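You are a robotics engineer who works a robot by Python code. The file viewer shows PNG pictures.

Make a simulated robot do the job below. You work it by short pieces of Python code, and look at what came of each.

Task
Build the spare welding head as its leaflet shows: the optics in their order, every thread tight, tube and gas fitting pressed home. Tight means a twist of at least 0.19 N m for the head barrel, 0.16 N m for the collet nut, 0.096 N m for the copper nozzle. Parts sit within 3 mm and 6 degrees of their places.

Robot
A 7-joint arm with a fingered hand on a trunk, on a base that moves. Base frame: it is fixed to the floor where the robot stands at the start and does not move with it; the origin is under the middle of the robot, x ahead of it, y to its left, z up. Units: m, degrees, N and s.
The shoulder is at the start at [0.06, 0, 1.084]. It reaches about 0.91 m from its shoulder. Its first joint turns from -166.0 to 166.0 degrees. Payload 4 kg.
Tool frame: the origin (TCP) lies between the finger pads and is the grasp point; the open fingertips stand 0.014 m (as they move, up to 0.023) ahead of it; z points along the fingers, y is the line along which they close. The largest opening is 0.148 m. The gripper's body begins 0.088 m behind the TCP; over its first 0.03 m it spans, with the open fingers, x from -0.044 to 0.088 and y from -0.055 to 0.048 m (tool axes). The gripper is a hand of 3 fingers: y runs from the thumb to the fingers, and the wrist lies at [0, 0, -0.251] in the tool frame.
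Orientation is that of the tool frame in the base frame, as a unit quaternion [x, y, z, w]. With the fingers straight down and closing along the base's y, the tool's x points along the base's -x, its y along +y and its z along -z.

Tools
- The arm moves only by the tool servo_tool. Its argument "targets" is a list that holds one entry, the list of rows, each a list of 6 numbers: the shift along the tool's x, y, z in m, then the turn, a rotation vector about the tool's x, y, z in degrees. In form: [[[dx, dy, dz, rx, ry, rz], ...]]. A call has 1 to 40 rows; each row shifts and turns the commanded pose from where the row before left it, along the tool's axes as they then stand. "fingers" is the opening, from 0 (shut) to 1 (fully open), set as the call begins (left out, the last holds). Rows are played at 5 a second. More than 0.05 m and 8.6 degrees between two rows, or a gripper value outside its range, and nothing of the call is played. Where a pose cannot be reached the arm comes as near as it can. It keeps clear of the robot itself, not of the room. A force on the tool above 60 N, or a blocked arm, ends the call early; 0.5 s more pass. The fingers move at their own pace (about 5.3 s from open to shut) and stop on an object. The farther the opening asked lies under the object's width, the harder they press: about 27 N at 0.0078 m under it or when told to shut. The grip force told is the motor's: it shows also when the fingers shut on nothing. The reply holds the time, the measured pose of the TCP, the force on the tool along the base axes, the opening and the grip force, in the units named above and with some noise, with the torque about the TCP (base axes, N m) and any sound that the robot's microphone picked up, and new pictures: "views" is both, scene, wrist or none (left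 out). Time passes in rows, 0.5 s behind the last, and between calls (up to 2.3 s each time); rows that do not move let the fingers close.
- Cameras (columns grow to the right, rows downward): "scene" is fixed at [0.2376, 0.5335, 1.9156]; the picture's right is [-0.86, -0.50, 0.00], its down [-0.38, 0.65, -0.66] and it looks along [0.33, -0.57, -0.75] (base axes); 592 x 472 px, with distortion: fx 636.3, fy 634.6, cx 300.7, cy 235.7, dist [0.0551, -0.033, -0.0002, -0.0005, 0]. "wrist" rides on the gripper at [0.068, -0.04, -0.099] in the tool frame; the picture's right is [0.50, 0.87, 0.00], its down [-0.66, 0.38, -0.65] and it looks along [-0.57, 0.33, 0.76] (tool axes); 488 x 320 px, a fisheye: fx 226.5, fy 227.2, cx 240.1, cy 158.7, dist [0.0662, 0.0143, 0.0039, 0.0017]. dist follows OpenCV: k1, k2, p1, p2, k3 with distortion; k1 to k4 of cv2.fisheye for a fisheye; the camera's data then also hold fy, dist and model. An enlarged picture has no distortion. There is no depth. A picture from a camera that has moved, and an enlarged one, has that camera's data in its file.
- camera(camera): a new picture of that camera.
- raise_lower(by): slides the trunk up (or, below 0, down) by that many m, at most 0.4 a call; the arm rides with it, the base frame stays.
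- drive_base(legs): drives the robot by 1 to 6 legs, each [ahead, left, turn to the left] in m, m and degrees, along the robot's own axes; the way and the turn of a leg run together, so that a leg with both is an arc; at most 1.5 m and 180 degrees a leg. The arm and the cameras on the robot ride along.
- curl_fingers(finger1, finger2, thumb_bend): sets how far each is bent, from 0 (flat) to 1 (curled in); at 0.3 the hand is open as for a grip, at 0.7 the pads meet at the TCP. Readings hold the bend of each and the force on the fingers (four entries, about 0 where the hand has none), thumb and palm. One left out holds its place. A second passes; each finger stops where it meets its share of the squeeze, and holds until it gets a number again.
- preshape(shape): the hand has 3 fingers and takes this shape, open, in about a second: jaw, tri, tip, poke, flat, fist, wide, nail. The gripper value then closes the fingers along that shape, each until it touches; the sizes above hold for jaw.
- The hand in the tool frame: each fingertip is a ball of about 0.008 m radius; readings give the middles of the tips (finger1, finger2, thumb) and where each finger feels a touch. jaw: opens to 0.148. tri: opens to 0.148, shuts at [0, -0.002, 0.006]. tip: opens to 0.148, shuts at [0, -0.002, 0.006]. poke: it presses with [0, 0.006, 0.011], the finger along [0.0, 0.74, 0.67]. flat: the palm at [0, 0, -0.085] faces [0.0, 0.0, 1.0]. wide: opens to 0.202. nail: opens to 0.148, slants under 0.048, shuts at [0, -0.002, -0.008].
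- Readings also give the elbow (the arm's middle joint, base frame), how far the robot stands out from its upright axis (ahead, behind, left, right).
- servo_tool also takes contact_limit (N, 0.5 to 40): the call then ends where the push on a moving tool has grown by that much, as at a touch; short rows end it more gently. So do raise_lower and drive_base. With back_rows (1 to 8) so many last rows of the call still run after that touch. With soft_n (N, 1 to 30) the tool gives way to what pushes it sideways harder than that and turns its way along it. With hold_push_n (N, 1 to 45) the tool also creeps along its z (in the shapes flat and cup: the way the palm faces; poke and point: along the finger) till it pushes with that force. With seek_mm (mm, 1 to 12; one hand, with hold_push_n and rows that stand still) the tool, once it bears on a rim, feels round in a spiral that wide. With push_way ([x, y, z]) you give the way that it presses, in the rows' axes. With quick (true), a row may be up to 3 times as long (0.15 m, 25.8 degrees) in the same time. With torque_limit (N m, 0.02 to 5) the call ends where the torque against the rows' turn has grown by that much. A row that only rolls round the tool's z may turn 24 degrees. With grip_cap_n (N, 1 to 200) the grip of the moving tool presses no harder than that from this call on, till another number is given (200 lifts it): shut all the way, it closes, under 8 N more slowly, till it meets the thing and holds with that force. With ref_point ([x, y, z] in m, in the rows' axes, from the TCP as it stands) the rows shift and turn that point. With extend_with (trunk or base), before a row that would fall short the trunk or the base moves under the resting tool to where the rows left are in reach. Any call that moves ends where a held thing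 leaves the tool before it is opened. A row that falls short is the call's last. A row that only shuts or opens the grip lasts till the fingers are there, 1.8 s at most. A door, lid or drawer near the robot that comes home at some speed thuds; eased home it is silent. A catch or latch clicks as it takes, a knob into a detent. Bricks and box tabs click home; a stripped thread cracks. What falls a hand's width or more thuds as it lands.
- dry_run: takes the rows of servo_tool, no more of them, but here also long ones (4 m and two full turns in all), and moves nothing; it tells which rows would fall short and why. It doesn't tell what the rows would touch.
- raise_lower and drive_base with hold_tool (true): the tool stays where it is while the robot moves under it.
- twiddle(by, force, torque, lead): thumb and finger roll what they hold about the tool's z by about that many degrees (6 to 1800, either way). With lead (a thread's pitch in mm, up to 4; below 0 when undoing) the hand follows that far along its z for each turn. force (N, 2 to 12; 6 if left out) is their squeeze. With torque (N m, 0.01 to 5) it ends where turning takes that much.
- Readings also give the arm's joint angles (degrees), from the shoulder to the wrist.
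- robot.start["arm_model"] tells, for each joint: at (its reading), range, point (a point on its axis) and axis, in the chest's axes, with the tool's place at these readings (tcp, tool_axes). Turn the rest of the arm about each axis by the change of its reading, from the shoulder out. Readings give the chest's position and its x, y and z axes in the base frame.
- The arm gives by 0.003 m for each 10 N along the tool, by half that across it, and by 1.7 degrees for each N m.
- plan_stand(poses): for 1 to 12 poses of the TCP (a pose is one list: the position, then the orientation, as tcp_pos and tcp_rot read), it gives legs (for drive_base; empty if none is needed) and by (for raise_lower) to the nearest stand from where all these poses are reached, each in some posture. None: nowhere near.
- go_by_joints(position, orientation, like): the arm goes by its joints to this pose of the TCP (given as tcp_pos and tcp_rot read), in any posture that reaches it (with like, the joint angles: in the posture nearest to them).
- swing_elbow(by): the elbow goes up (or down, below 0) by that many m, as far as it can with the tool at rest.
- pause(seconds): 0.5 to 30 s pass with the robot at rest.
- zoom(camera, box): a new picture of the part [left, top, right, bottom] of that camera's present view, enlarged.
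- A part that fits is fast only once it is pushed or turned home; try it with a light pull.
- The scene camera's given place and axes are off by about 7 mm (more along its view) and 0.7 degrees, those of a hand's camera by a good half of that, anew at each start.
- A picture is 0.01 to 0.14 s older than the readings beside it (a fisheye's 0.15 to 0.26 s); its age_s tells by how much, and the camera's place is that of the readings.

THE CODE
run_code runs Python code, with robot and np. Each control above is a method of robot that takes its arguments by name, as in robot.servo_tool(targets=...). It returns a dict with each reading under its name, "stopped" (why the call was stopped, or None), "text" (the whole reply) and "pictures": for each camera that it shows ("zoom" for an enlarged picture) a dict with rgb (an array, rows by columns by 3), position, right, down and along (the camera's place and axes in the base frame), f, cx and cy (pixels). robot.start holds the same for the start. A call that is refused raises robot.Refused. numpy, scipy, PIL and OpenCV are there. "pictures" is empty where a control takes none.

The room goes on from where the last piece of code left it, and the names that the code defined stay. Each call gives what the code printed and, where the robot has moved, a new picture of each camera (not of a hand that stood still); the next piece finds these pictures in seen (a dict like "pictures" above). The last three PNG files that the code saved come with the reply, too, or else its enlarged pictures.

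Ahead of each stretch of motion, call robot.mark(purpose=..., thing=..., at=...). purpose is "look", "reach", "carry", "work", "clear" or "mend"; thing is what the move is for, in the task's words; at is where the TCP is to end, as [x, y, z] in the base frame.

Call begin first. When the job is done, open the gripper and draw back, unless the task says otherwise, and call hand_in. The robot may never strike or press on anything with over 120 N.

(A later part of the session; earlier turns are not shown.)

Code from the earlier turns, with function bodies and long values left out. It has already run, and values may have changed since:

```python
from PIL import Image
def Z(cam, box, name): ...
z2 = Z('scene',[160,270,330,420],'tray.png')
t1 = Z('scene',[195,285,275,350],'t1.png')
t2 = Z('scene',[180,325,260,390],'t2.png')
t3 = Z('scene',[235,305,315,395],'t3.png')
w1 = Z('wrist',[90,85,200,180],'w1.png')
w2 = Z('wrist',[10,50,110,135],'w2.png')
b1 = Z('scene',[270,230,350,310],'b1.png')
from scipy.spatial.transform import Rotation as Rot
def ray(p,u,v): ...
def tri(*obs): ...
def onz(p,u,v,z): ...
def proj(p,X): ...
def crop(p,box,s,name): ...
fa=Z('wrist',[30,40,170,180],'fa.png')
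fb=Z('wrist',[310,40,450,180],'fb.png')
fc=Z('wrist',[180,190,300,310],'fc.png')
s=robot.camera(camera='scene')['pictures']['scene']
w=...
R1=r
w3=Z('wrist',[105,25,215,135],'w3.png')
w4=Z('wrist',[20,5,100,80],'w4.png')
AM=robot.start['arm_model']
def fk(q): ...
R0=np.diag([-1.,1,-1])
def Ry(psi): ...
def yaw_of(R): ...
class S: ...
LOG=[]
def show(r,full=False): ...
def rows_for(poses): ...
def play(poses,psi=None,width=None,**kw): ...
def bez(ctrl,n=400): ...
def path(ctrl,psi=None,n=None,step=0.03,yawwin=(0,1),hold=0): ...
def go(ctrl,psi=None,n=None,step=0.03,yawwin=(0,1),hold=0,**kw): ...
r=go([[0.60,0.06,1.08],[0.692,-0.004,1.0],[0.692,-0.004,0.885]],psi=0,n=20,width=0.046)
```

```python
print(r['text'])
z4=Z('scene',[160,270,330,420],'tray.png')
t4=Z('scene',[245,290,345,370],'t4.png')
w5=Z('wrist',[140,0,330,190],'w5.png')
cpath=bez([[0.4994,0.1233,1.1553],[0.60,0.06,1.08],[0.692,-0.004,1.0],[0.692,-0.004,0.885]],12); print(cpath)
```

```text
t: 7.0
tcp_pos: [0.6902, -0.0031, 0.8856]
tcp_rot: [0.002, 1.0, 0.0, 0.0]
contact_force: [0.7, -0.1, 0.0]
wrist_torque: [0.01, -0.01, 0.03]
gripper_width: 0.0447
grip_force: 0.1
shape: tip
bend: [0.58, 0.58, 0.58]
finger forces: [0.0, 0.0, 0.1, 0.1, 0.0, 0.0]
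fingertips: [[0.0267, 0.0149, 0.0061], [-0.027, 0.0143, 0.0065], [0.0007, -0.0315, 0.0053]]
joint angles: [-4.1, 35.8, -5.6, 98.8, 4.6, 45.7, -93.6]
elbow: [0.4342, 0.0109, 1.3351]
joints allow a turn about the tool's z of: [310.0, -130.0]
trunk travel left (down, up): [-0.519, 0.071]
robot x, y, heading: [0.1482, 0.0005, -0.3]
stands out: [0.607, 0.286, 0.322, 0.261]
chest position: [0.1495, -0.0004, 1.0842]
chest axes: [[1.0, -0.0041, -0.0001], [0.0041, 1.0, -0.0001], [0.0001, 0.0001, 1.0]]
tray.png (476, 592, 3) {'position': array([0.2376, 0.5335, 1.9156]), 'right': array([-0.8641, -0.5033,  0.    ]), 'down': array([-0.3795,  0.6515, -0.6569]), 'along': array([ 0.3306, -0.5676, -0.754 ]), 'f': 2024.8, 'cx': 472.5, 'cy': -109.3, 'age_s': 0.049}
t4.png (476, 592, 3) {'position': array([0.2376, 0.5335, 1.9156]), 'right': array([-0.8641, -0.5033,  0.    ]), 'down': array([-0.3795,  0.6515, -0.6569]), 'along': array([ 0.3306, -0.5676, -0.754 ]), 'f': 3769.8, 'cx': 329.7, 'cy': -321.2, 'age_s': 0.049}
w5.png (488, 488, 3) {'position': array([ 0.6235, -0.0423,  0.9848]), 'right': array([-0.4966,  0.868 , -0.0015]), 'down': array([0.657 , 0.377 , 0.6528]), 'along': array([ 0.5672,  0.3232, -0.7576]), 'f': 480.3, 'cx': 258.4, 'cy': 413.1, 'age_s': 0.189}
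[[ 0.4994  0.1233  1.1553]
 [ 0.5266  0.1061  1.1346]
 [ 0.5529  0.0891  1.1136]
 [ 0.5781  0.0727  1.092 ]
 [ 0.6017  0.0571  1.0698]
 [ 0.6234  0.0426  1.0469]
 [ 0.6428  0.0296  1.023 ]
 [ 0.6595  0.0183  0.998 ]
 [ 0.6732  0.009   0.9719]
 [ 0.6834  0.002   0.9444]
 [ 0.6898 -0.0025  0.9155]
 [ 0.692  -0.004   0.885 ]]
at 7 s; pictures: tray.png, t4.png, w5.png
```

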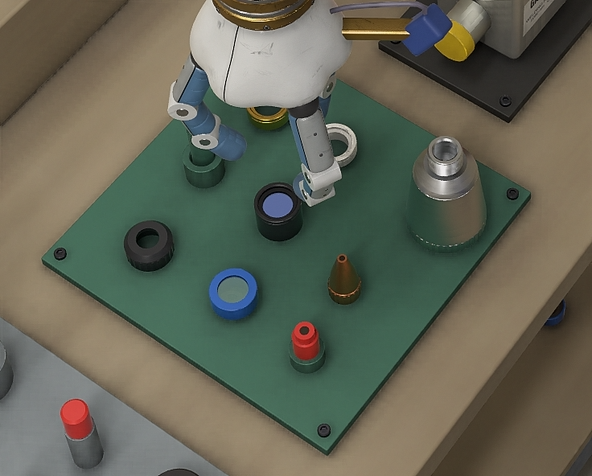

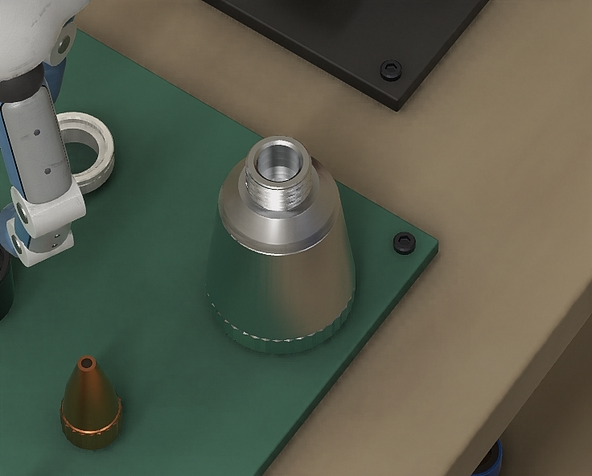

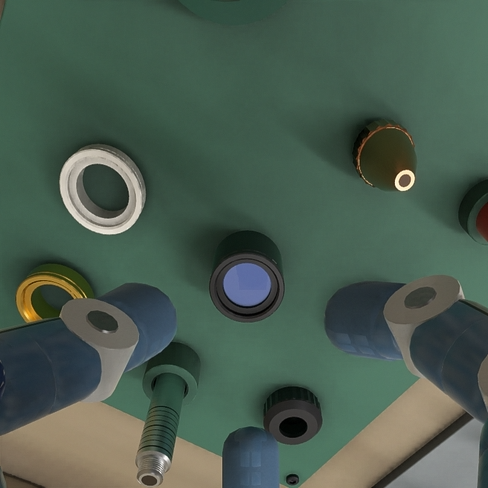

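```python
def fish(X,w=None):
    w=w or robot.camera(camera='wrist')['pictures']['wrist']
    d=np.asarray(X)-w['position']; x,y,z=d@w['right'],d@w['down'],d@w['along']
    rr=np.hypot(x,y); th=np.arctan2(rr,z); k=w['dist']
    td=th*(1+k[0]*th**2+k[1]*th**4+k[2]*th**6+k[3]*th**8)
    return np.array([w['cx']+w['f']*td*x/rr, w['cy']+w['fy']*td*y/rr])
SC=robot.start['pictures']['scene']
def zat(cam,X,half=None,name=None):
    if cam=='wrist':
        u,v=fish(X); half=half or 40; Wd,Hd=488,320
    else:
        u,v=proj(SC,X); half=half or 30; Wd,Hd=592,472
    u=np.clip(u,half,Wd-half); v=np.clip(v,half,Hd-half)
    p=robot.zoom(camera=cam,box=[int(u-half),int(v-half),int(u+half),int(v+half)])['pictures']['zoom']
    if name: Image.fromarray(p['rgb']).save(name)
    return p
def sheet(ps,name,cols=2):
    ims=[Image.fromarray(p['rgb']) if isinstance(p,dict) else p for p in ps]
    w=max(i.width for i in ims); h=max(i.height for i in ims)
    w=int(np.ceil(w/100)*100); h=int(np.ceil(h/100)*100)
    W=Image.new('RGB',(w*cols,h*int(np.ceil(len(ims)/cols))))
    for i,im in enumerate(ims): W.paste(im,((i%cols)*w,(i//cols)*h))
    W.save(name)
R2=r
A={}
for k,X in dict(lens=(0.692,-0.004,0.812),white=(0.693,-0.067,0.80),nozzle=(0.629,0.019,0.82),red=(0.624,0.069,0.815),nut=(0.751,0.057,0.805),tube=(0.756,-0.009,0.84),brass=(0.747,-0.07,0.80),sA=(0.5906,0.1041,0.7983),sB=(0.7991,0.0878,0.7989),sC=(0.782,-0.113,0.798)).items():
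    A[k]=zat('wrist',X,40 if k=='tube' else 30)
sheet([A[k] for k in ['lens','white','nozzle','red']],'s1.png')
sheet([A[k] for k in ['nut','tube','sA','sB','sC','brass']],'s2.png')
A['tips']=Z('wrist',[150,60,330,240],'tips.png')
```

```text
tips.png (488, 488, 3) {'position': array([ 0.6235, -0.0423,  0.9848]), 'right': array([-0.4966,  0.868 , -0.0015]), 'down': array([0.657 , 0.377 , 0.6528]), 'along': array([ 0.5672,  0.3232, -0.7576]), 'f': 557.9, 'cx': 244.1, 'cy': 269.1, 'age_s': 0.189}
at 7 s; pictures: s1.png, s2.png, tips.png
```

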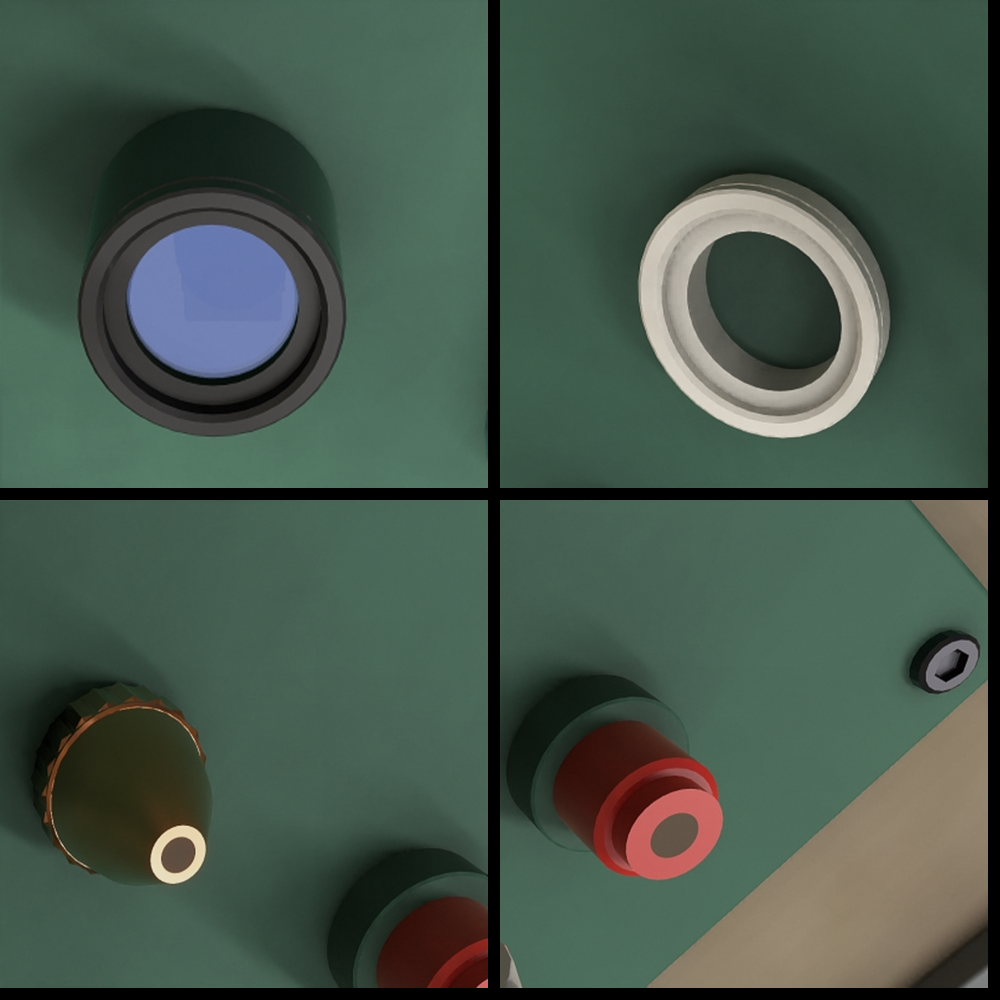

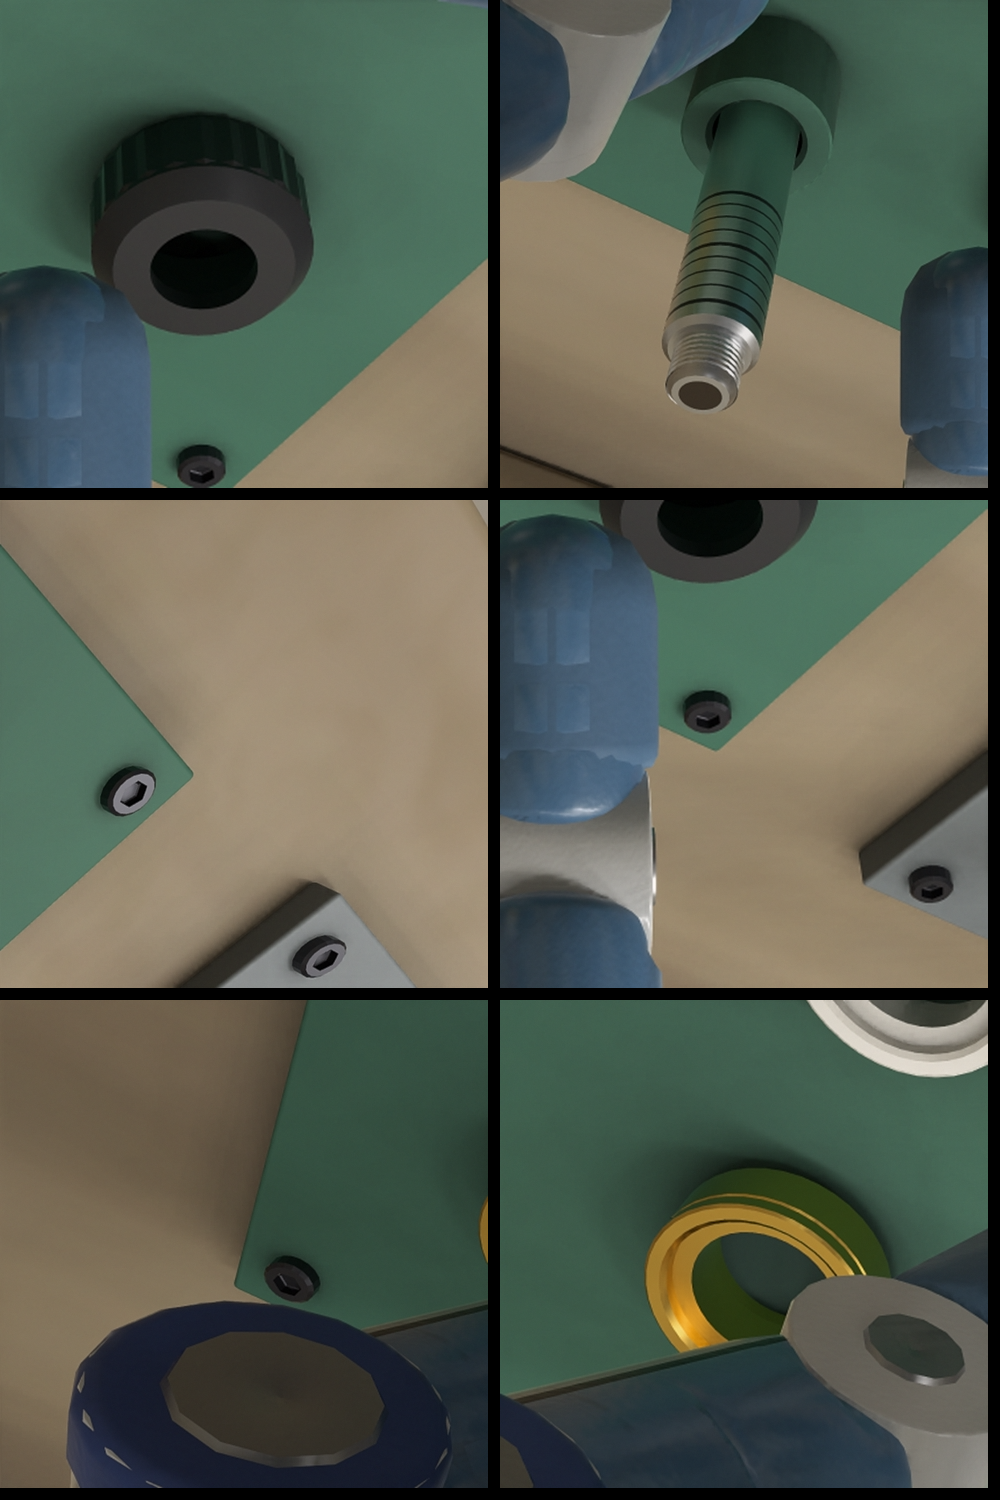

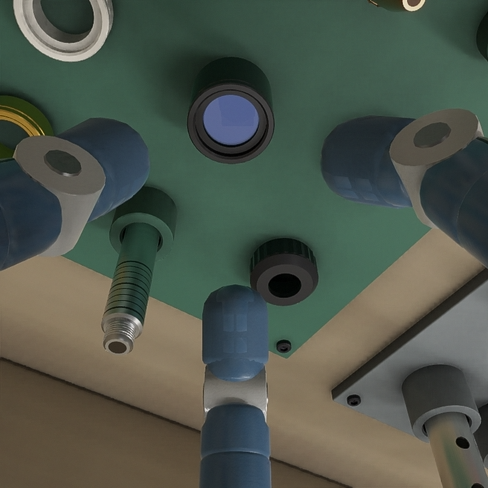

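```python
from scipy.optimize import least_squares
from scipy.ndimage import map_coordinates, gaussian_filter
from PIL import ImageDraw
pit=np.arccos(0.7562)
m_al=np.array([-np.sin(pit)*0.8660254,np.sin(pit)*0.5,np.cos(pit)]); m_r=np.array([0.5,0.8660254,0]); m_d=np.cross(m_al,m_r)
MR=np.stack([m_r,m_d,m_al],1); MP=np.array([0.0684,-0.0395,-0.0992]); print(MR.T)
def ZB(box): return robot.zoom(camera='wrist',box=box)['pictures']['zoom']
TP=[ZB([260,85,330,155]),ZB([200,150,270,220]),ZB([145,85,215,155])]
def toolcam(p,dm=np.zeros(6)):
    Rm=MR@Rot.from_rotvec(dm[3:]).as_matrix()
    q=dict(p); q['position']=MP+dm[:3]; q['right'],q['down'],q['along']=Rm.T; return q
ims=[]
for p,t in list(zip(TP,R2['fingertips']))+list(zip([fb,fc,fa],robot.start['fingertips'])):
    q=toolcam(p); im=Image.fromarray(p['rgb']); dr=ImageDraw.Draw(im)
    d=np.array(t)-q['position']; d/=np.linalg.norm(d); e1=np.cross(d,[0,0,1]); e1/=np.linalg.norm(e1); e2=np.cross(d,e1)
    for an in np.linspace(0,2*np.pi,60):
        u,v=proj(q,np.array(t)+0.0085*(np.cos(an)*e1+np.sin(an)*e2)); dr.point((u,v),fill='red')
    ims.append(im)
sheet(ims,'s1.png',3)
```

```text
[[ 0.5     0.866   0.    ]
 [-0.6549  0.3781 -0.6543]
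 [-0.5667  0.3272  0.7562]]
at 7 s; pictures: s1.png
```

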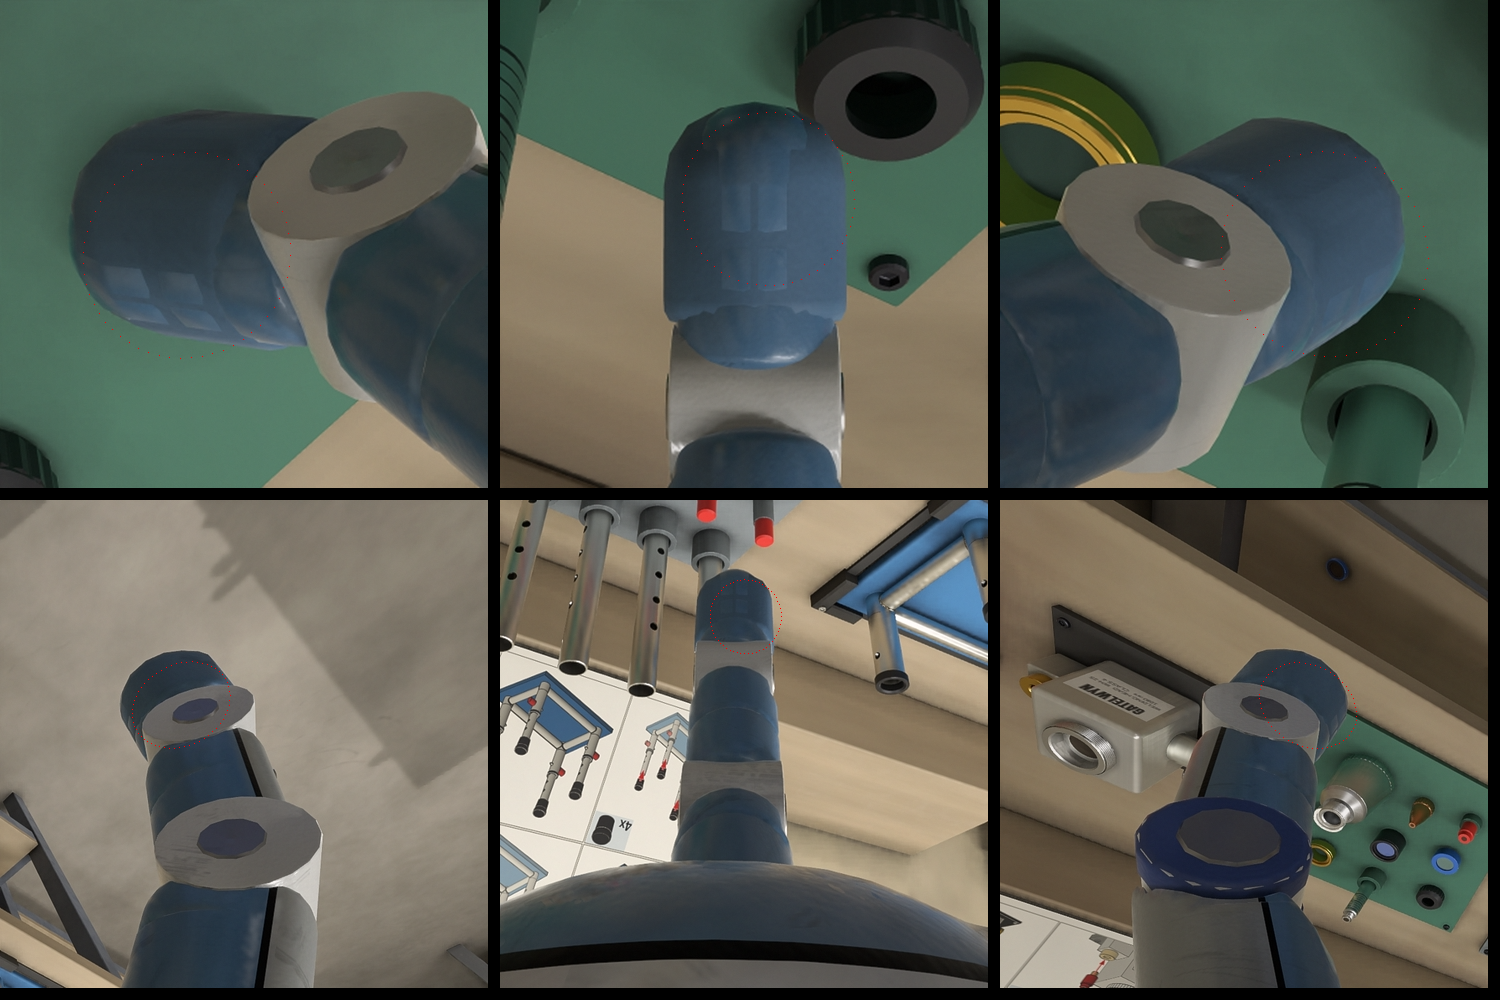

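```python
SIL=[(TP[0],R2['fingertips'][0],[(71,222),(73,182),(90,152),(130,121),(160,113),(85,282),(117,318),(170,335)]),
(TP[1],R2['fingertips'][1],[(164,195),(169,155),(187,126),(219,107),(255,101),(290,108),(323,128),(340,158),(345,195)]),
(TP[2],R2['fingertips'][2],[(243,120),(295,118),(343,132),(378,160),(399,203),(403,250),(388,284),(350,316)]),
(fb,robot.start['fingertips'][0],[(121,198),(130,176),(148,159),(166,152),(192,151),(208,154),(120,214)]),
(fc,robot.start['fingertips'][1],[(196,100),(201,86),(215,74),(232,69),(248,72),(263,82),(271,97)]),
(fa,robot.start['fingertips'][2],[(243,163),(258,151),(284,149),(305,152),(326,164),(340,182),(347,200)])]
OBS={'sA':[(z2,323,429.5),(w1,417,216),(w3,461,243),(A['sA'],133,294)],
'sB':[(z2,60,253),(w1,304,408),(A['sB'],208,219)],
'sC':[(z2,258,43.5),(A['sC'],287,283)],
'nozzle':[(t2,584,192),(w1,247,238),(w3,273,253),(A['nozzle'],178,354)],
'red':[(t2,498,359),(w1,335,260),(w3,370,286),(A['red'],174,334)],
'nut':[(t2,138,146),(w1,273,366),(w3,290,434),(A['nut'],204,269)],
'tube':[(t1,133,131),(w1,138,394),(w3,145,445),(A['tube'],200,395)],
'lens':[(t1,327,355),(w3,215,320),(A['lens'],212,315)],
'white':[(t1,456,219),(A['white'],259,317)],
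'blue':[(t2,334,263),(w1,301,301),(w3,326,351)],
'neck':[(b1,302,101),(w2,189,308),(w4,177,274)],
'bs1':[(b1,496,190),(w2,178,164),(w4,162,90)],'bs2':[(b1,301,425),(w4,433,256)],'bs3':[(b1,96,308),(w4,417,387)],
'port':[(b1,390,78),(w2,141,235)]}
TOOLOBS=[]  # (pic,u,v): a point known to lie on the tool axis
def is_scene(p): return abs(p['position'][2]-1.9156)<1e-3
def fkey(p): return tuple(np.round(p['position'],4))
CAL=dict(dm=np.zeros(6),ds=np.zeros(6),fr={})
def toolpose(p,df=np.zeros(6)):
    Rc=np.stack([p['right'],p['down'],p['along']],1); U,_,Vt=np.linalg.svd(Rc); Rc=U@Vt
    Rt=Rc@MR.T; pt=p['position']-Rt@MP
    return pt+df[:3], Rot.from_rotvec(df[3:]).as_matrix()@Rt
def corr(p,C=None):
    C=C or CAL; q=dict(p)
    if is_scene(p):
        Rc=np.stack([p['right'],p['down'],p['along']],1)@Rot.from_rotvec(C['ds'][3:]).as_matrix(); q['position']=p['position']+C['ds'][:3]
    else:
        pt,Rt=toolpose(p,C['fr'].get(fkey(p),np.zeros(6)))
        Rc=Rt@MR@Rot.from_rotvec(C['dm'][3:]).as_matrix(); q['position']=pt+Rt@(MP+C['dm'][:3])
    q['right'],q['down'],q['along']=Rc.T; return q
PT={}
def BA(verbose=True):
    frames=sorted({fkey(o[0]) for v in OBS.values() for o in v if not is_scene(o[0])}); names=list(OBS)
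    X0=np.array([PT[k] if k in PT else tri(*OBS[k])[0] for k in names]); nf=len(frames)
    def unpack(x): return dict(dm=x[:6],ds=x[6:12],fr={f:x[13+6*i:19+6*i] for i,f in enumerate(frames)}),x[12],x[13+6*nf:].reshape(-1,3)
    def res(x):
        C,rb,X=unpack(x); out=[C['dm'][:3]/0.003,C['dm'][3:]/np.radians(0.35),C['ds'][:3]/0.007,C['ds'][3:]/np.radians(0.6),[(rb-0.009)/0.001]]
        for f in frames: out+= [C['fr'][f][:3]/0.0006,C['fr'][f][3:]/np.radians(0.1)]
        for k,Xk in zip(names,X):
            for p,u,v in OBS[k]: out.append((proj(corr(p,C),Xk)-[u,v])/(1.0 if p['f']<1000 or is_scene(p) else 2.0))
        for p,t,uv in SIL:
            q=toolcam(p,C['dm'])
            for u,v in uv:
                o,d=ray(q,u,v); out.append([(np.linalg.norm(np.cross(np.array(t)-o,d))-rb)/0.0008])
        return np.concatenate(out)
    sol=least_squares(res,np.r_[CAL['dm'],CAL['ds'],0.009,np.concatenate([CAL['fr'].get(f,np.zeros(6)) for f in frames]),X0.ravel()],x_scale=0.001,loss='soft_l1',f_scale=2)
    C,rb,X=unpack(sol.x); CAL.update(C); sd=np.sqrt(np.diag(np.linalg.inv(sol.jac.T@sol.jac)))
    for k,Xk in zip(names,X): PT[k]=Xk
    if verbose:
        print('cost',sol.cost,len(sol.fun),'dm',C['dm'][:3]*1e3,np.degrees(C['dm'][3:]),'sd',sd[:3]*1e3,'ds',C['ds'][:3]*1e3,np.degrees(C['ds'][3:]),'rb',rb)
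        for f in frames: print(np.array(f),C['fr'][f][:3]*1e3,np.degrees(C['fr'][f][3:]))
        for i,k in enumerate(names): print(k,X[i],sd[13+6*nf+3*i:16+6*nf+3*i]*1e3)
BA()
print(toolpose(A['lens']))
```

```text
cost 20.928818092878153 167 dm [-1.533   2.4228 -0.9516] [0.128  0.2978 0.1267] sd [0.4007 0.3748 0.5411] ds [0.9406 5.4628 5.1499] [-0.1657 -0.2134 -0.0494] rb 0.008756145737380107
[0.2806 0.0861 1.2555] [ 0.2129 -0.3606 -0.2686] [ 0.0197 -0.0028 -0.0554]
[0.4312 0.0846 1.2556] [-0.3244  0.2288  0.171 ] [-0.0283  0.0398 -0.0011]
[ 0.6235 -0.0423  0.9848] [0.097  0.0835 0.0574] [ 0.0023 -0.0053  0.017 ]
sA [0.5982 0.1086 0.7865] [0.8441 0.8707 1.1291]
sB [0.8105 0.0922 0.787 ] [1.2473 0.9578 1.4339]
sC [ 0.7955 -0.1105  0.7866] [2.0741 1.2816 2.6576]
nozzle [0.6389 0.0216 0.8246] [0.7382 0.7146 1.1136]
red [0.6335 0.0724 0.8182] [0.7685 0.7707 1.0522]
nut [0.7619 0.0605 0.8008] [1.0049 0.8194 1.2565]
tube [ 0.7664 -0.0063  0.8628] [1.0083 0.7129 1.1537]
lens [0.7025 0.0001 0.8082] [0.8831 0.732  1.3115]
white [ 0.7017 -0.0633  0.7948] [1.0474 0.8343 1.9127]
blue [0.6951 0.0621 0.7981] [1.0516 0.8819 1.6662]
neck [ 0.6656 -0.2288  0.8698] [1.6462 1.8788 2.5163]
bs1 [ 0.6133 -0.2878  0.7867] [1.8134 2.6892 3.5668]
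bs2 [ 0.6238 -0.1561  0.786 ] [2.237  3.3315 5.8225]
bs3 [ 0.7157 -0.1627  0.7868] [2.1561 2.4831 4.2371]
port [ 0.6629 -0.2926  0.8192] [1.935  2.4765 3.2718]
(array([ 0.692 , -0.0033,  0.8854]), array([[-1.    ,  0.0039, -0.001 ],
       [ 0.0039,  1.    , -0.0023],
       [ 0.001 , -0.0023, -1.    ]]))
at 7 s; pictures: none, as the robot has not moved
```

```python
def circ(p,uv,xy=None,z=None,r=None):
    q=corr(p)
    def un(x):
        return (x[:2] if xy is None else np.array(xy[:2])), (x[2] if z is None else z), (x[3] if r is None else r)
    z0=z if z is not None else (xy[2] if xy is not None and len(xy)>2 else 0.82)
    c0=np.mean([onz(q,u,v,z0) for u,v in uv],0)
    def res(x):
        c,zz,rr=un(x); return [(np.linalg.norm(onz(q,u,v,zz)[:2]-c)-rr)*1e3 for u,v in uv]
    s=least_squares(res,[c0[0],c0[1],z0,0.012],x_scale=0.001); c,zz,rr=un(s.x)
    return np.r_[c,zz,2*rr],round(float(np.sqrt(np.mean(s.fun**2))),2)
def over(p,items,cal=True):
    q=corr(p) if cal else p; im=Image.fromarray(p['rgb']); dr=ImageDraw.Draw(im); an=np.linspace(0,2*np.pi,90)
    for c,prof in items:
        for dia,z in prof:
            X=np.stack([c[0]+dia/2*np.cos(an),c[1]+dia/2*np.sin(an),0*an+z],1)
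            for u,v in proj(q,X): dr.point((u,v),fill=(255,0,255))
    return im
print('lens top',circ(A['lens'],[(79,312),(346,312),(213,436),(212,188)],xy=PT['lens']),'bot',circ(A['lens'],[(213,108)],xy=PT['lens'],r=0.015))
print('lens recess',circ(A['lens'],[(96,312),(328,312),(213,422),(212,208)],xy=PT['lens']),circ(A['lens'],[(104,305),(321,305),(213,403)],xy=PT['lens']))
print('white top',circ(A['white'],[(139,290),(283,437),(379,345),(232,189)],xy=PT['white']),'bot',circ(A['white'],[(243,173),(389,322),(333,211)],xy=PT['white'],r=0.015))
print('white bore top',circ(A['white'],[(187,293),(248,231),(342,325),(280,391)],xy=PT['white']),'bot',circ(A['white'],[(206,275),(235,339),(295,368)],xy=PT['white'],r=0.0095))
print('nozzle',circ(A['nozzle'],[(50,300),(135,207),(201,255),(73,358)],xy=PT['nozzle']),'bot',circ(A['nozzle'],[(33,270),(62,208),(120,184)],xy=PT['nozzle'],r=0.0105))
print('red top',circ(A['red'],[(126,345),(222,322),(187,288),(160,380)],xy=PT['red']),circ(A['red'],[(94,330),(170,257),(217,300),(130,375)],xy=PT['red']),'low',circ(A['red'],[(54,290),(80,240),(125,220)],xy=PT['red'],r=0.0085))
print('nut',circ(A['nut'],[(91,245),(314,245),(200,165)],xy=PT['nut']),'bot',circ(A['nut'],[(198,113)],xy=PT['nut'],r=0.0155),'hole',circ(A['nut'],[(150,269),(258,268),(204,229),(204,309)],xy=PT['nut']))
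print('tube sh',circ(A['tube'],[(162,343),(262,355),(215,314)],xy=PT['tube']),'thr',circ(A['tube'],[(165,385),(238,392),(203,361),(198,414)],xy=PT['tube']),'holder',circ(A['tube'],[(181,128),(262,77),(333,140)],xy=PT['tube']))
print('brass',circ(t1,[(254,127),(357,124),(305,83),(306,167)],z=0.798), circ(A['brass'],[(146,278),(232,203),(175,348),(350,258)],r=0.015))
print('blue',circ(t2,[(279,265),(390,262),(335,215),(334,312)],xy=PT['blue']),circ(t2,[(337,335)],xy=PT['blue'],r=0.015))
print('neck',circ(b1,[(244,103),(361,103),(302,59),(302,145)],xy=PT['neck']),circ(b1,[(257,101),(348,101),(302,67),(302,135)],xy=PT['neck']),circ(b1,[(302,167)],xy=PT['neck'],r=0.0215),circ(b1,[(272,120),(333,120),(302,98)],xy=PT['neck']))
print('barrel old',tri((corr(t3),305,70),(corr(w1),113,227),(corr(w3),125,210)))
```

```text
lens top (array([0.7025, 0.0001, 0.8088, 0.0299]), 0.08) bot (array([0.7025, 0.0001, 0.7856, 0.03  ]), 0.0)
lens recess (array([0.7025, 0.0001, 0.8092, 0.0259]), 0.06) (array([0.7025, 0.0001, 0.8058, 0.0246]), 0.05)
white top (array([ 0.7017, -0.0633,  0.7952,  0.0301]), 0.25) bot (array([ 0.7017, -0.0633,  0.7879,  0.03  ]), 0.26)
white bore top (array([ 0.7017, -0.0633,  0.7927,  0.0196]), 0.24) bot (array([ 0.7017, -0.0633,  0.7841,  0.019 ]), 0.2)
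nozzle (array([0.6389, 0.0216, 0.7966, 0.0193]), 0.06) bot (array([0.6389, 0.0216, 0.786 , 0.021 ]), 0.18)
red top (array([0.6335, 0.0724, 0.8183, 0.0122]), 0.16) (array([0.6335, 0.0724, 0.8121, 0.016 ]), 0.13) low (array([0.6335, 0.0724, 0.7973, 0.017 ]), 0.15)
nut (array([0.7619, 0.0605, 0.797 , 0.0312]), 0.01) bot (array([0.7619, 0.0605, 0.7452, 0.031 ]), 0.0) hole (array([0.7619, 0.0605, 0.8008, 0.0149]), 0.01)
tube sh (array([ 0.7664, -0.0063,  0.8539,  0.0143]), 0.22) thr (array([ 0.7664, -0.0063,  0.8616,  0.0107]), 0.29) holder (array([ 0.7664, -0.0063,  0.9858,  0.2903]), 0.0)
brass (array([ 0.7564, -0.067 ,  0.798 ,  0.03  ]), 0.05) (array([ 0.7512, -0.0643,  0.806 ,  0.03  ]), 0.03)
blue (array([0.6951, 0.0621, 0.798 , 0.03  ]), 0.11) (array([0.6951, 0.0621, 0.7337, 0.03  ]), 0.0)
neck (array([ 0.6656, -0.2288,  0.8691,  0.0415]), 0.45) (array([ 0.6656, -0.2288,  0.8696,  0.0325]), 0.22) (array([ 0.6656, -0.2288,  0.8047,  0.043 ]), 0.0) (array([ 0.6656, -0.2288,  0.8578,  0.0223]), 0.09)
barrel old (array([ 0.6342, -0.0377,  0.8664]), [0.2, 0.4, 0.2])
at 7 s; pictures: none, as the robot has not moved
```

```python
kn=Z('wrist',[260,70,420,230],'kn.png')
def hub(p,u,v,h):
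    o,d=ray(toolcam(p,CAL['dm']),u,v); er=np.array([0.866,0.5,0]); n=np.array([0.5,-0.866,0])
    X=o+d*(h-o@n)/(d@n); return np.array([X@er,X[2]])
for h in (0.008,0.009,0.010,0.011):
    print(h,hub(TP[0],358,160,h),hub(fb,195,210,h),hub(fb,231,338,h))
B={k:zat('scene',X,28) for k,X in dict(neck=(0.655,-0.225,0.875),barrel=(0.597,-0.056,0.84)).items()}
sheet([B['neck'],B['barrel']],'s1.png')
```

```text
kn.png (488, 488, 3) {'position': array([ 0.6235, -0.0423,  0.9848]), 'right': array([-0.4966,  0.868 , -0.0015]), 'down': array([0.657 , 0.377 , 0.6528]), 'along': array([ 0.5672,  0.3232, -0.7576]), 'f': 536.1, 'cx': -47.4, 'cy': 271.4, 'age_s': 0.189}
0.008 [ 0.0455 -0.0093] [ 0.0767 -0.0152] [ 0.0657 -0.0461]
0.009 [ 0.0454 -0.0108] [ 0.0761 -0.0167] [ 0.0652 -0.047 ]
0.01 [ 0.0453 -0.0124] [ 0.0754 -0.0181] [ 0.0648 -0.048 ]
0.011 [ 0.0452 -0.014 ] [ 0.0748 -0.0196] [ 0.0643 -0.0489]
at 7 s; pictures: kn.png, s1.png
```

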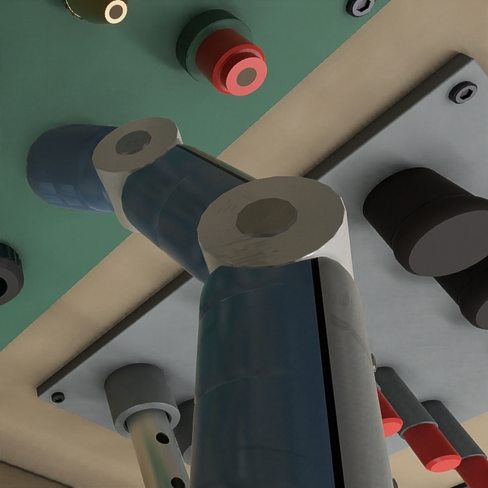

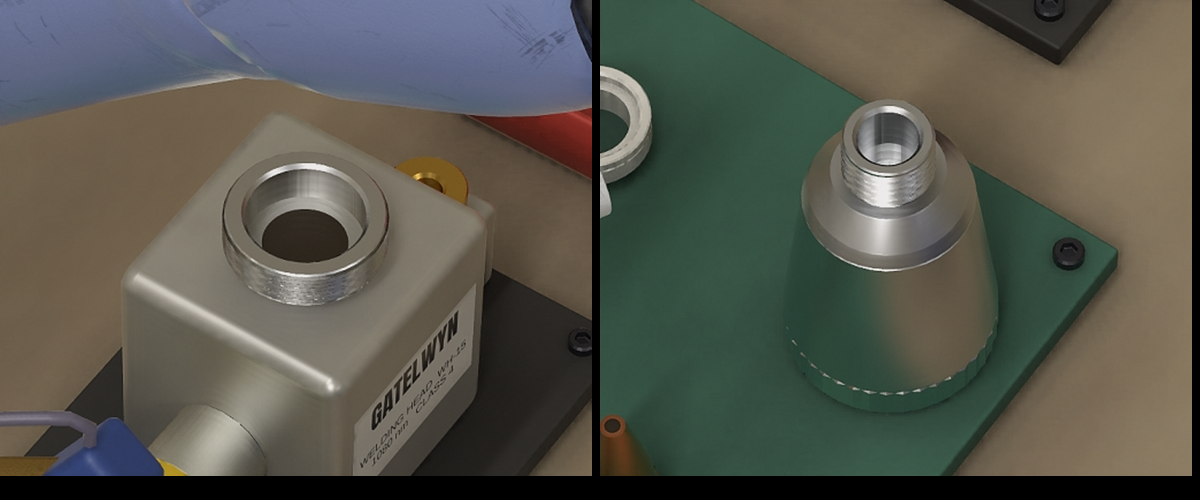

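```python
S.P=np.array([0.6914,-0.0033,0.8853]); S.R=Ry(-0.15); S.psi=-0.15
robot.mark(purpose='reach',thing='black lens cell (first optic)',at=[0.7025,0.0003,0.810])
r=go([[0.7025,0.0003,0.86],[0.7025,0.0003,0.84],[0.7025,0.0003,0.810]],psi=0,n=7)
G1=Z('wrist',[175,60,305,190],'g1.png')
A3={k:zat('wrist',PT[k],30) for k in ['white','nut','blue','tube','red','sB']}
def cross(p,X):
    im=Image.fromarray(p['rgb']); dr=ImageDraw.Draw(im); u,v=proj(corr(p),X); dr.line((u-4,v,u+4,v),fill=(255,0,255)); dr.line((u,v-4,u,v+4),fill=(255,0,255)); print(round(u,1),round(v,1)); return im
sheet([cross(A3[k],PT[k]) for k in A3],'s1.png',3)
over(G1,[(PT['lens'],[(0.03,0.8088),(0.03,0.7855)])]).save('g1.png')
```

```text
t 9.0 stop None 
 pos [0.7041 0.0011 0.8099] cmd [0.7025 0.0003 0.81  ] fk [ 0.5547  0.0029 -0.2757] chest [0.1481 0.0001 1.0854] trunk 0.071 
 yaw 0.2 (cmd 0.0) z [-0.     0.002 -1.   ] F [0.4, 0.2, 0.1] T [-0.02, -0.02, -0.01] w 0.0447 g 0.1 
 ff [0.1, 0.0, 0.0, 0.0, 0.0, 0.1] tips [[0.0267, 0.0149, 0.0061], [-0.027, 0.0143, 0.0065], [0.0007, -0.0315, 0.0053]] q [-4.5, 46.1, -5.7, 96.2, 6.7, 38.0, -95.3]
 extra {"joints allow a turn about the tool's z of": [310.0, -120.0]}
g1.png (488, 488, 3) {'position': array([ 0.6342, -0.0398,  0.9079]), 'right': array([-0.5044,  0.8635,  0.0021]), 'down': array([0.6548, 0.3809, 0.6528]), 'along': array([ 0.5629,  0.3306, -0.7575]), 'f': 788.5, 'cx': 244.2, 'cy': 372.5, 'age_s': 0.182}
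237.2 236.6
219.0 219.1
215.1 223.0
238.8 209.8
207.2 233.1
221.2 223.7
at 9 s; pictures: scene, wrist, s1.png, g1.png
```

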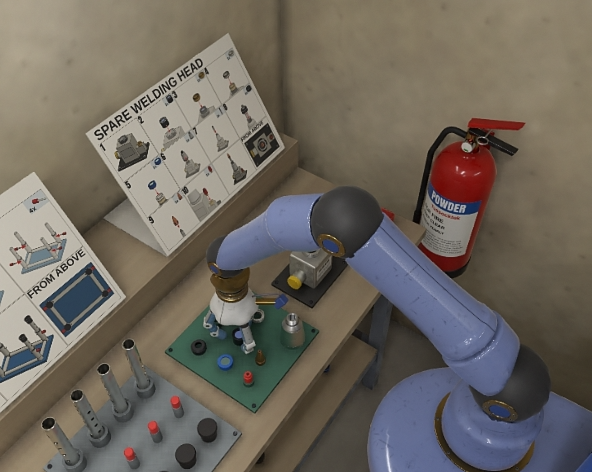

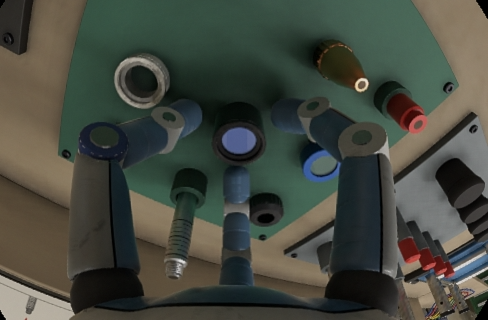

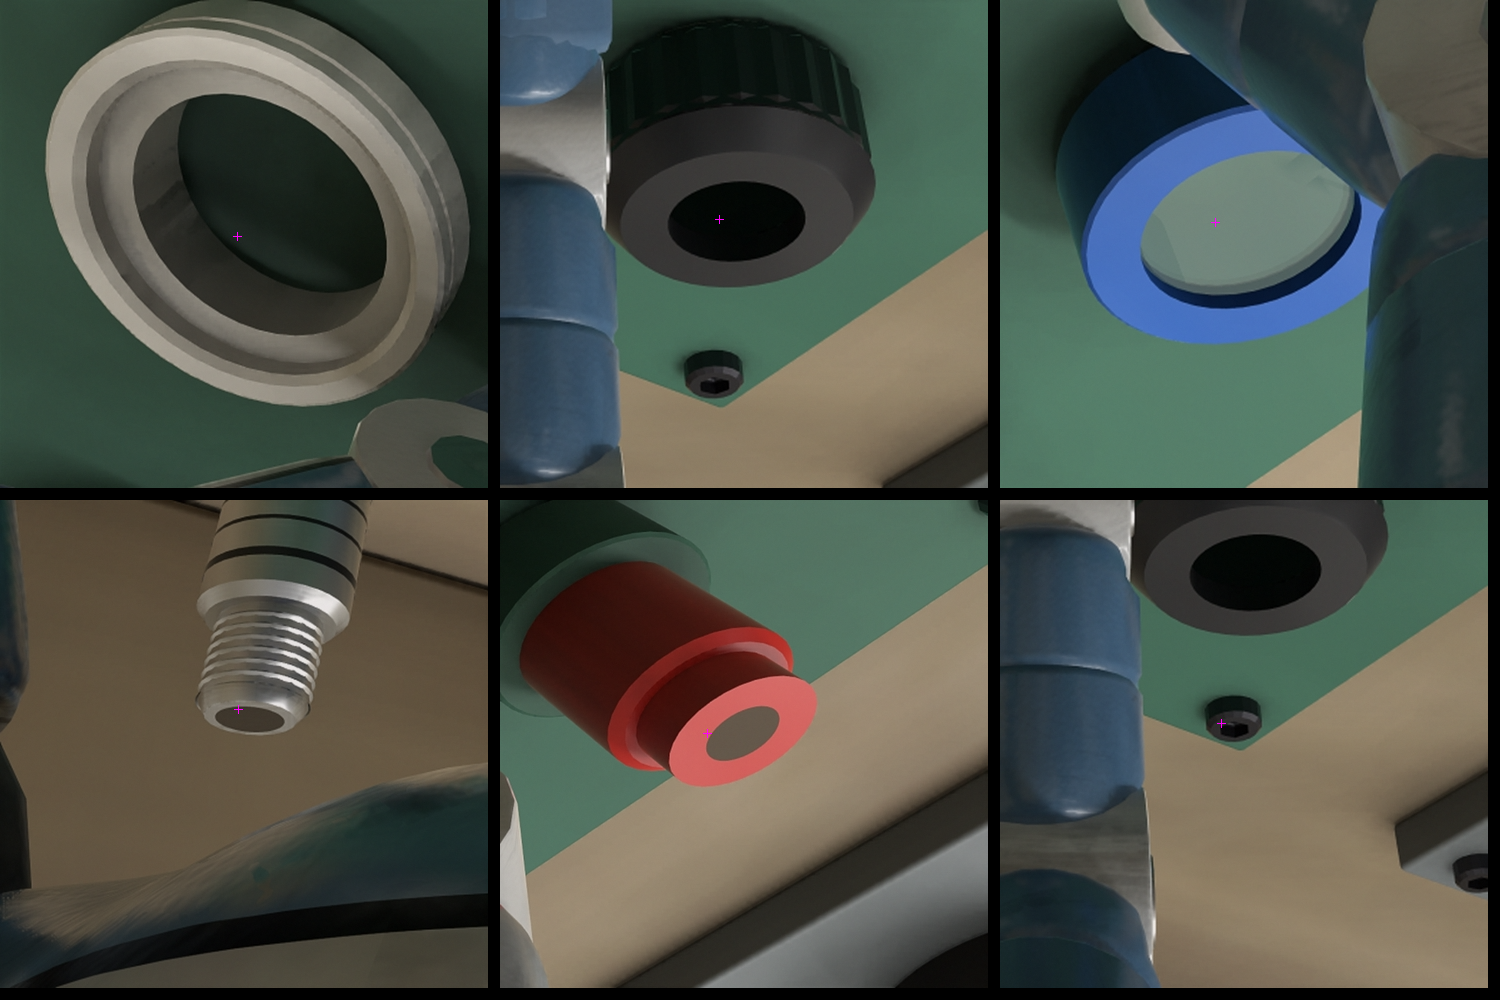

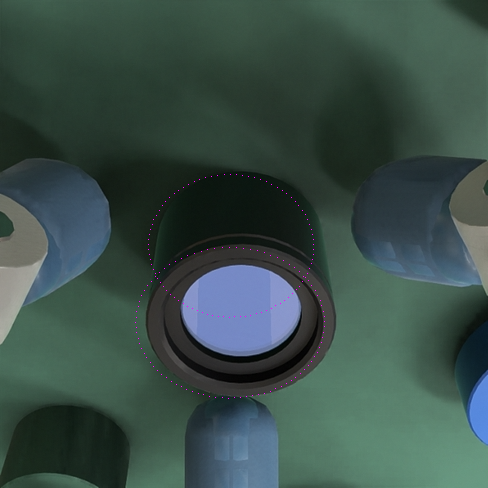

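```python
OBS['nut'].append((A3['nut'],236,222)); OBS['tube'].append((A3['tube'],249,219)); OBS['red'].append((A3['red'],243,233)); OBS['sB'].append((A3['sB'],234,226))
BA()
def still(n,**kw): return play([(S.P,S.R)]*n,**kw)
def tcirc(p,uv,r=None,z=None):
    q=toolcam(p,CAL['dm']); z0=0.0 if z is None else z
    c0=np.mean([onz(q,u,v,z0) for u,v in uv],0)
    def un(x): return x[:2],(x[2] if z is None else z),(x[3] if r is None else r)
    def res(x):
        c,zz,rr=un(x); return [(np.linalg.norm(onz(q,u,v,zz)[:2]-c)-rr)*1e3 for u,v in uv]
    s=least_squares(res,[c0[0],c0[1],z0,0.012],x_scale=0.001); c,zz,rr=un(s.x)
    return np.r_[c,zz,2*rr],round(float(np.sqrt(np.mean(s.fun**2))),2)
print(tcirc(G1,[(146,320),(336,320),(241,395),(241,244)],r=0.015))
r=still(2,width=0,grip_cap_n=12)
G2=Z('wrist',[195,85,285,175],'g2.png')
```

```text
cost 24.60093301784545 181 dm [-1.5933  2.3664 -0.9876] [0.1445 0.3285 0.1423] sd [0.3829 0.3359 0.531 ] ds [2.7708 3.4638 4.3136] [-0.2463 -0.1778 -0.1078] rb 0.008755520062270632
[0.2806 0.0861 1.2555] [ 0.3164 -0.3906 -0.2345] [ 0.018  -0.0124 -0.0549]
[0.4312 0.0846 1.2556] [-0.3837  0.2158  0.1531] [-0.0316  0.055  -0.0034]
[ 0.6235 -0.0423  0.9848] [-0.6687  0.5268  0.5346] [0.0293 0.0411 0.0224]
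[ 0.6342 -0.0398  0.9079] [ 0.7301 -0.3636 -0.4733] [-0.0202 -0.0478 -0.0033]
sA [0.5973 0.1086 0.7878] [0.733  0.7144 0.9772]
sB [0.8091 0.0923 0.7879] [1.0608 0.7855 1.0934]
sC [ 0.7941 -0.1097  0.7875] [1.9674 1.1267 2.4327]
nozzle [0.638  0.0218 0.8257] [0.6422 0.563  0.933 ]
red [0.6326 0.0726 0.8196] [0.6403 0.6093 0.8277]
nut [0.7605 0.0607 0.8018] [0.8457 0.6394 0.9536]
tube [ 0.7652 -0.006   0.8635] [0.8466 0.5591 0.8332]
lens [0.7014 0.0005 0.8093] [0.7718 0.566  1.0831]
white [ 0.7006 -0.0627  0.796 ] [0.9436 0.6783 1.6502]
blue [0.694  0.0623 0.7993] [0.9507 0.728  1.5074]
neck [ 0.6649 -0.228   0.8704] [1.6071 1.8141 2.4035]
bs1 [ 0.6126 -0.2868  0.7876] [1.7747 2.6271 3.4504]
bs2 [ 0.6227 -0.1551  0.7875] [2.1916 3.264  5.7332]
bs3 [ 0.7146 -0.1619  0.7878] [2.1025 2.3981 4.1256]
port [ 0.6621 -0.2916  0.82  ] [1.8982 2.4078 3.1449]
(array([ 0.0011,  0.0011, -0.0004,  0.03  ]), 0.04)
t 10.6 stop None 
 pos [0.704 0.001 0.81 ] cmd [0.7025 0.0003 0.81  ] fk [ 0.5547  0.0029 -0.2757] chest [0.1481 0.0001 1.0854] trunk 0.071 
 yaw 0.2 (cmd 0.0) z [-0.     0.002 -1.   ] F [0.2, 1.2, -0.9] T [0.02, -0.01, 0.0] w 0.0229 g 8.0 
 ff [9.3, 6.8, 0.1, 0.0, 9.0, 0.0] tips [[0.0193, 0.0117, 0.0061], [-0.0157, 0.0085, 0.0057], [0.0006, -0.0187, 0.006]] q [-4.5, 46.1, -5.7, 96.2, 6.7, 38.0, -95.3]
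 extra {'mean force': [0.09, 0.13, 0.37], 'touch': [[0.0143, 0.0086, 0.0076], [-0.0116, 0.0082, 0.0062], [0.0025, -0.0137, 0.0059]], "joints allow a turn about the tool's z of": [310.0, -120.0]}
g2.png (488, 488, 3) {'position': array([ 0.6341, -0.0399,  0.908 ]), 'right': array([-0.5044,  0.8634,  0.0019]), 'down': array([0.6548, 0.3811, 0.6527]), 'along': array([ 0.5628,  0.3304, -0.7576]), 'f': 1181.6, 'cx': 244.4, 'cy': 400.3, 'age_s': 0.177}
at 11 s; pictures: scene, wrist, g2.png
```

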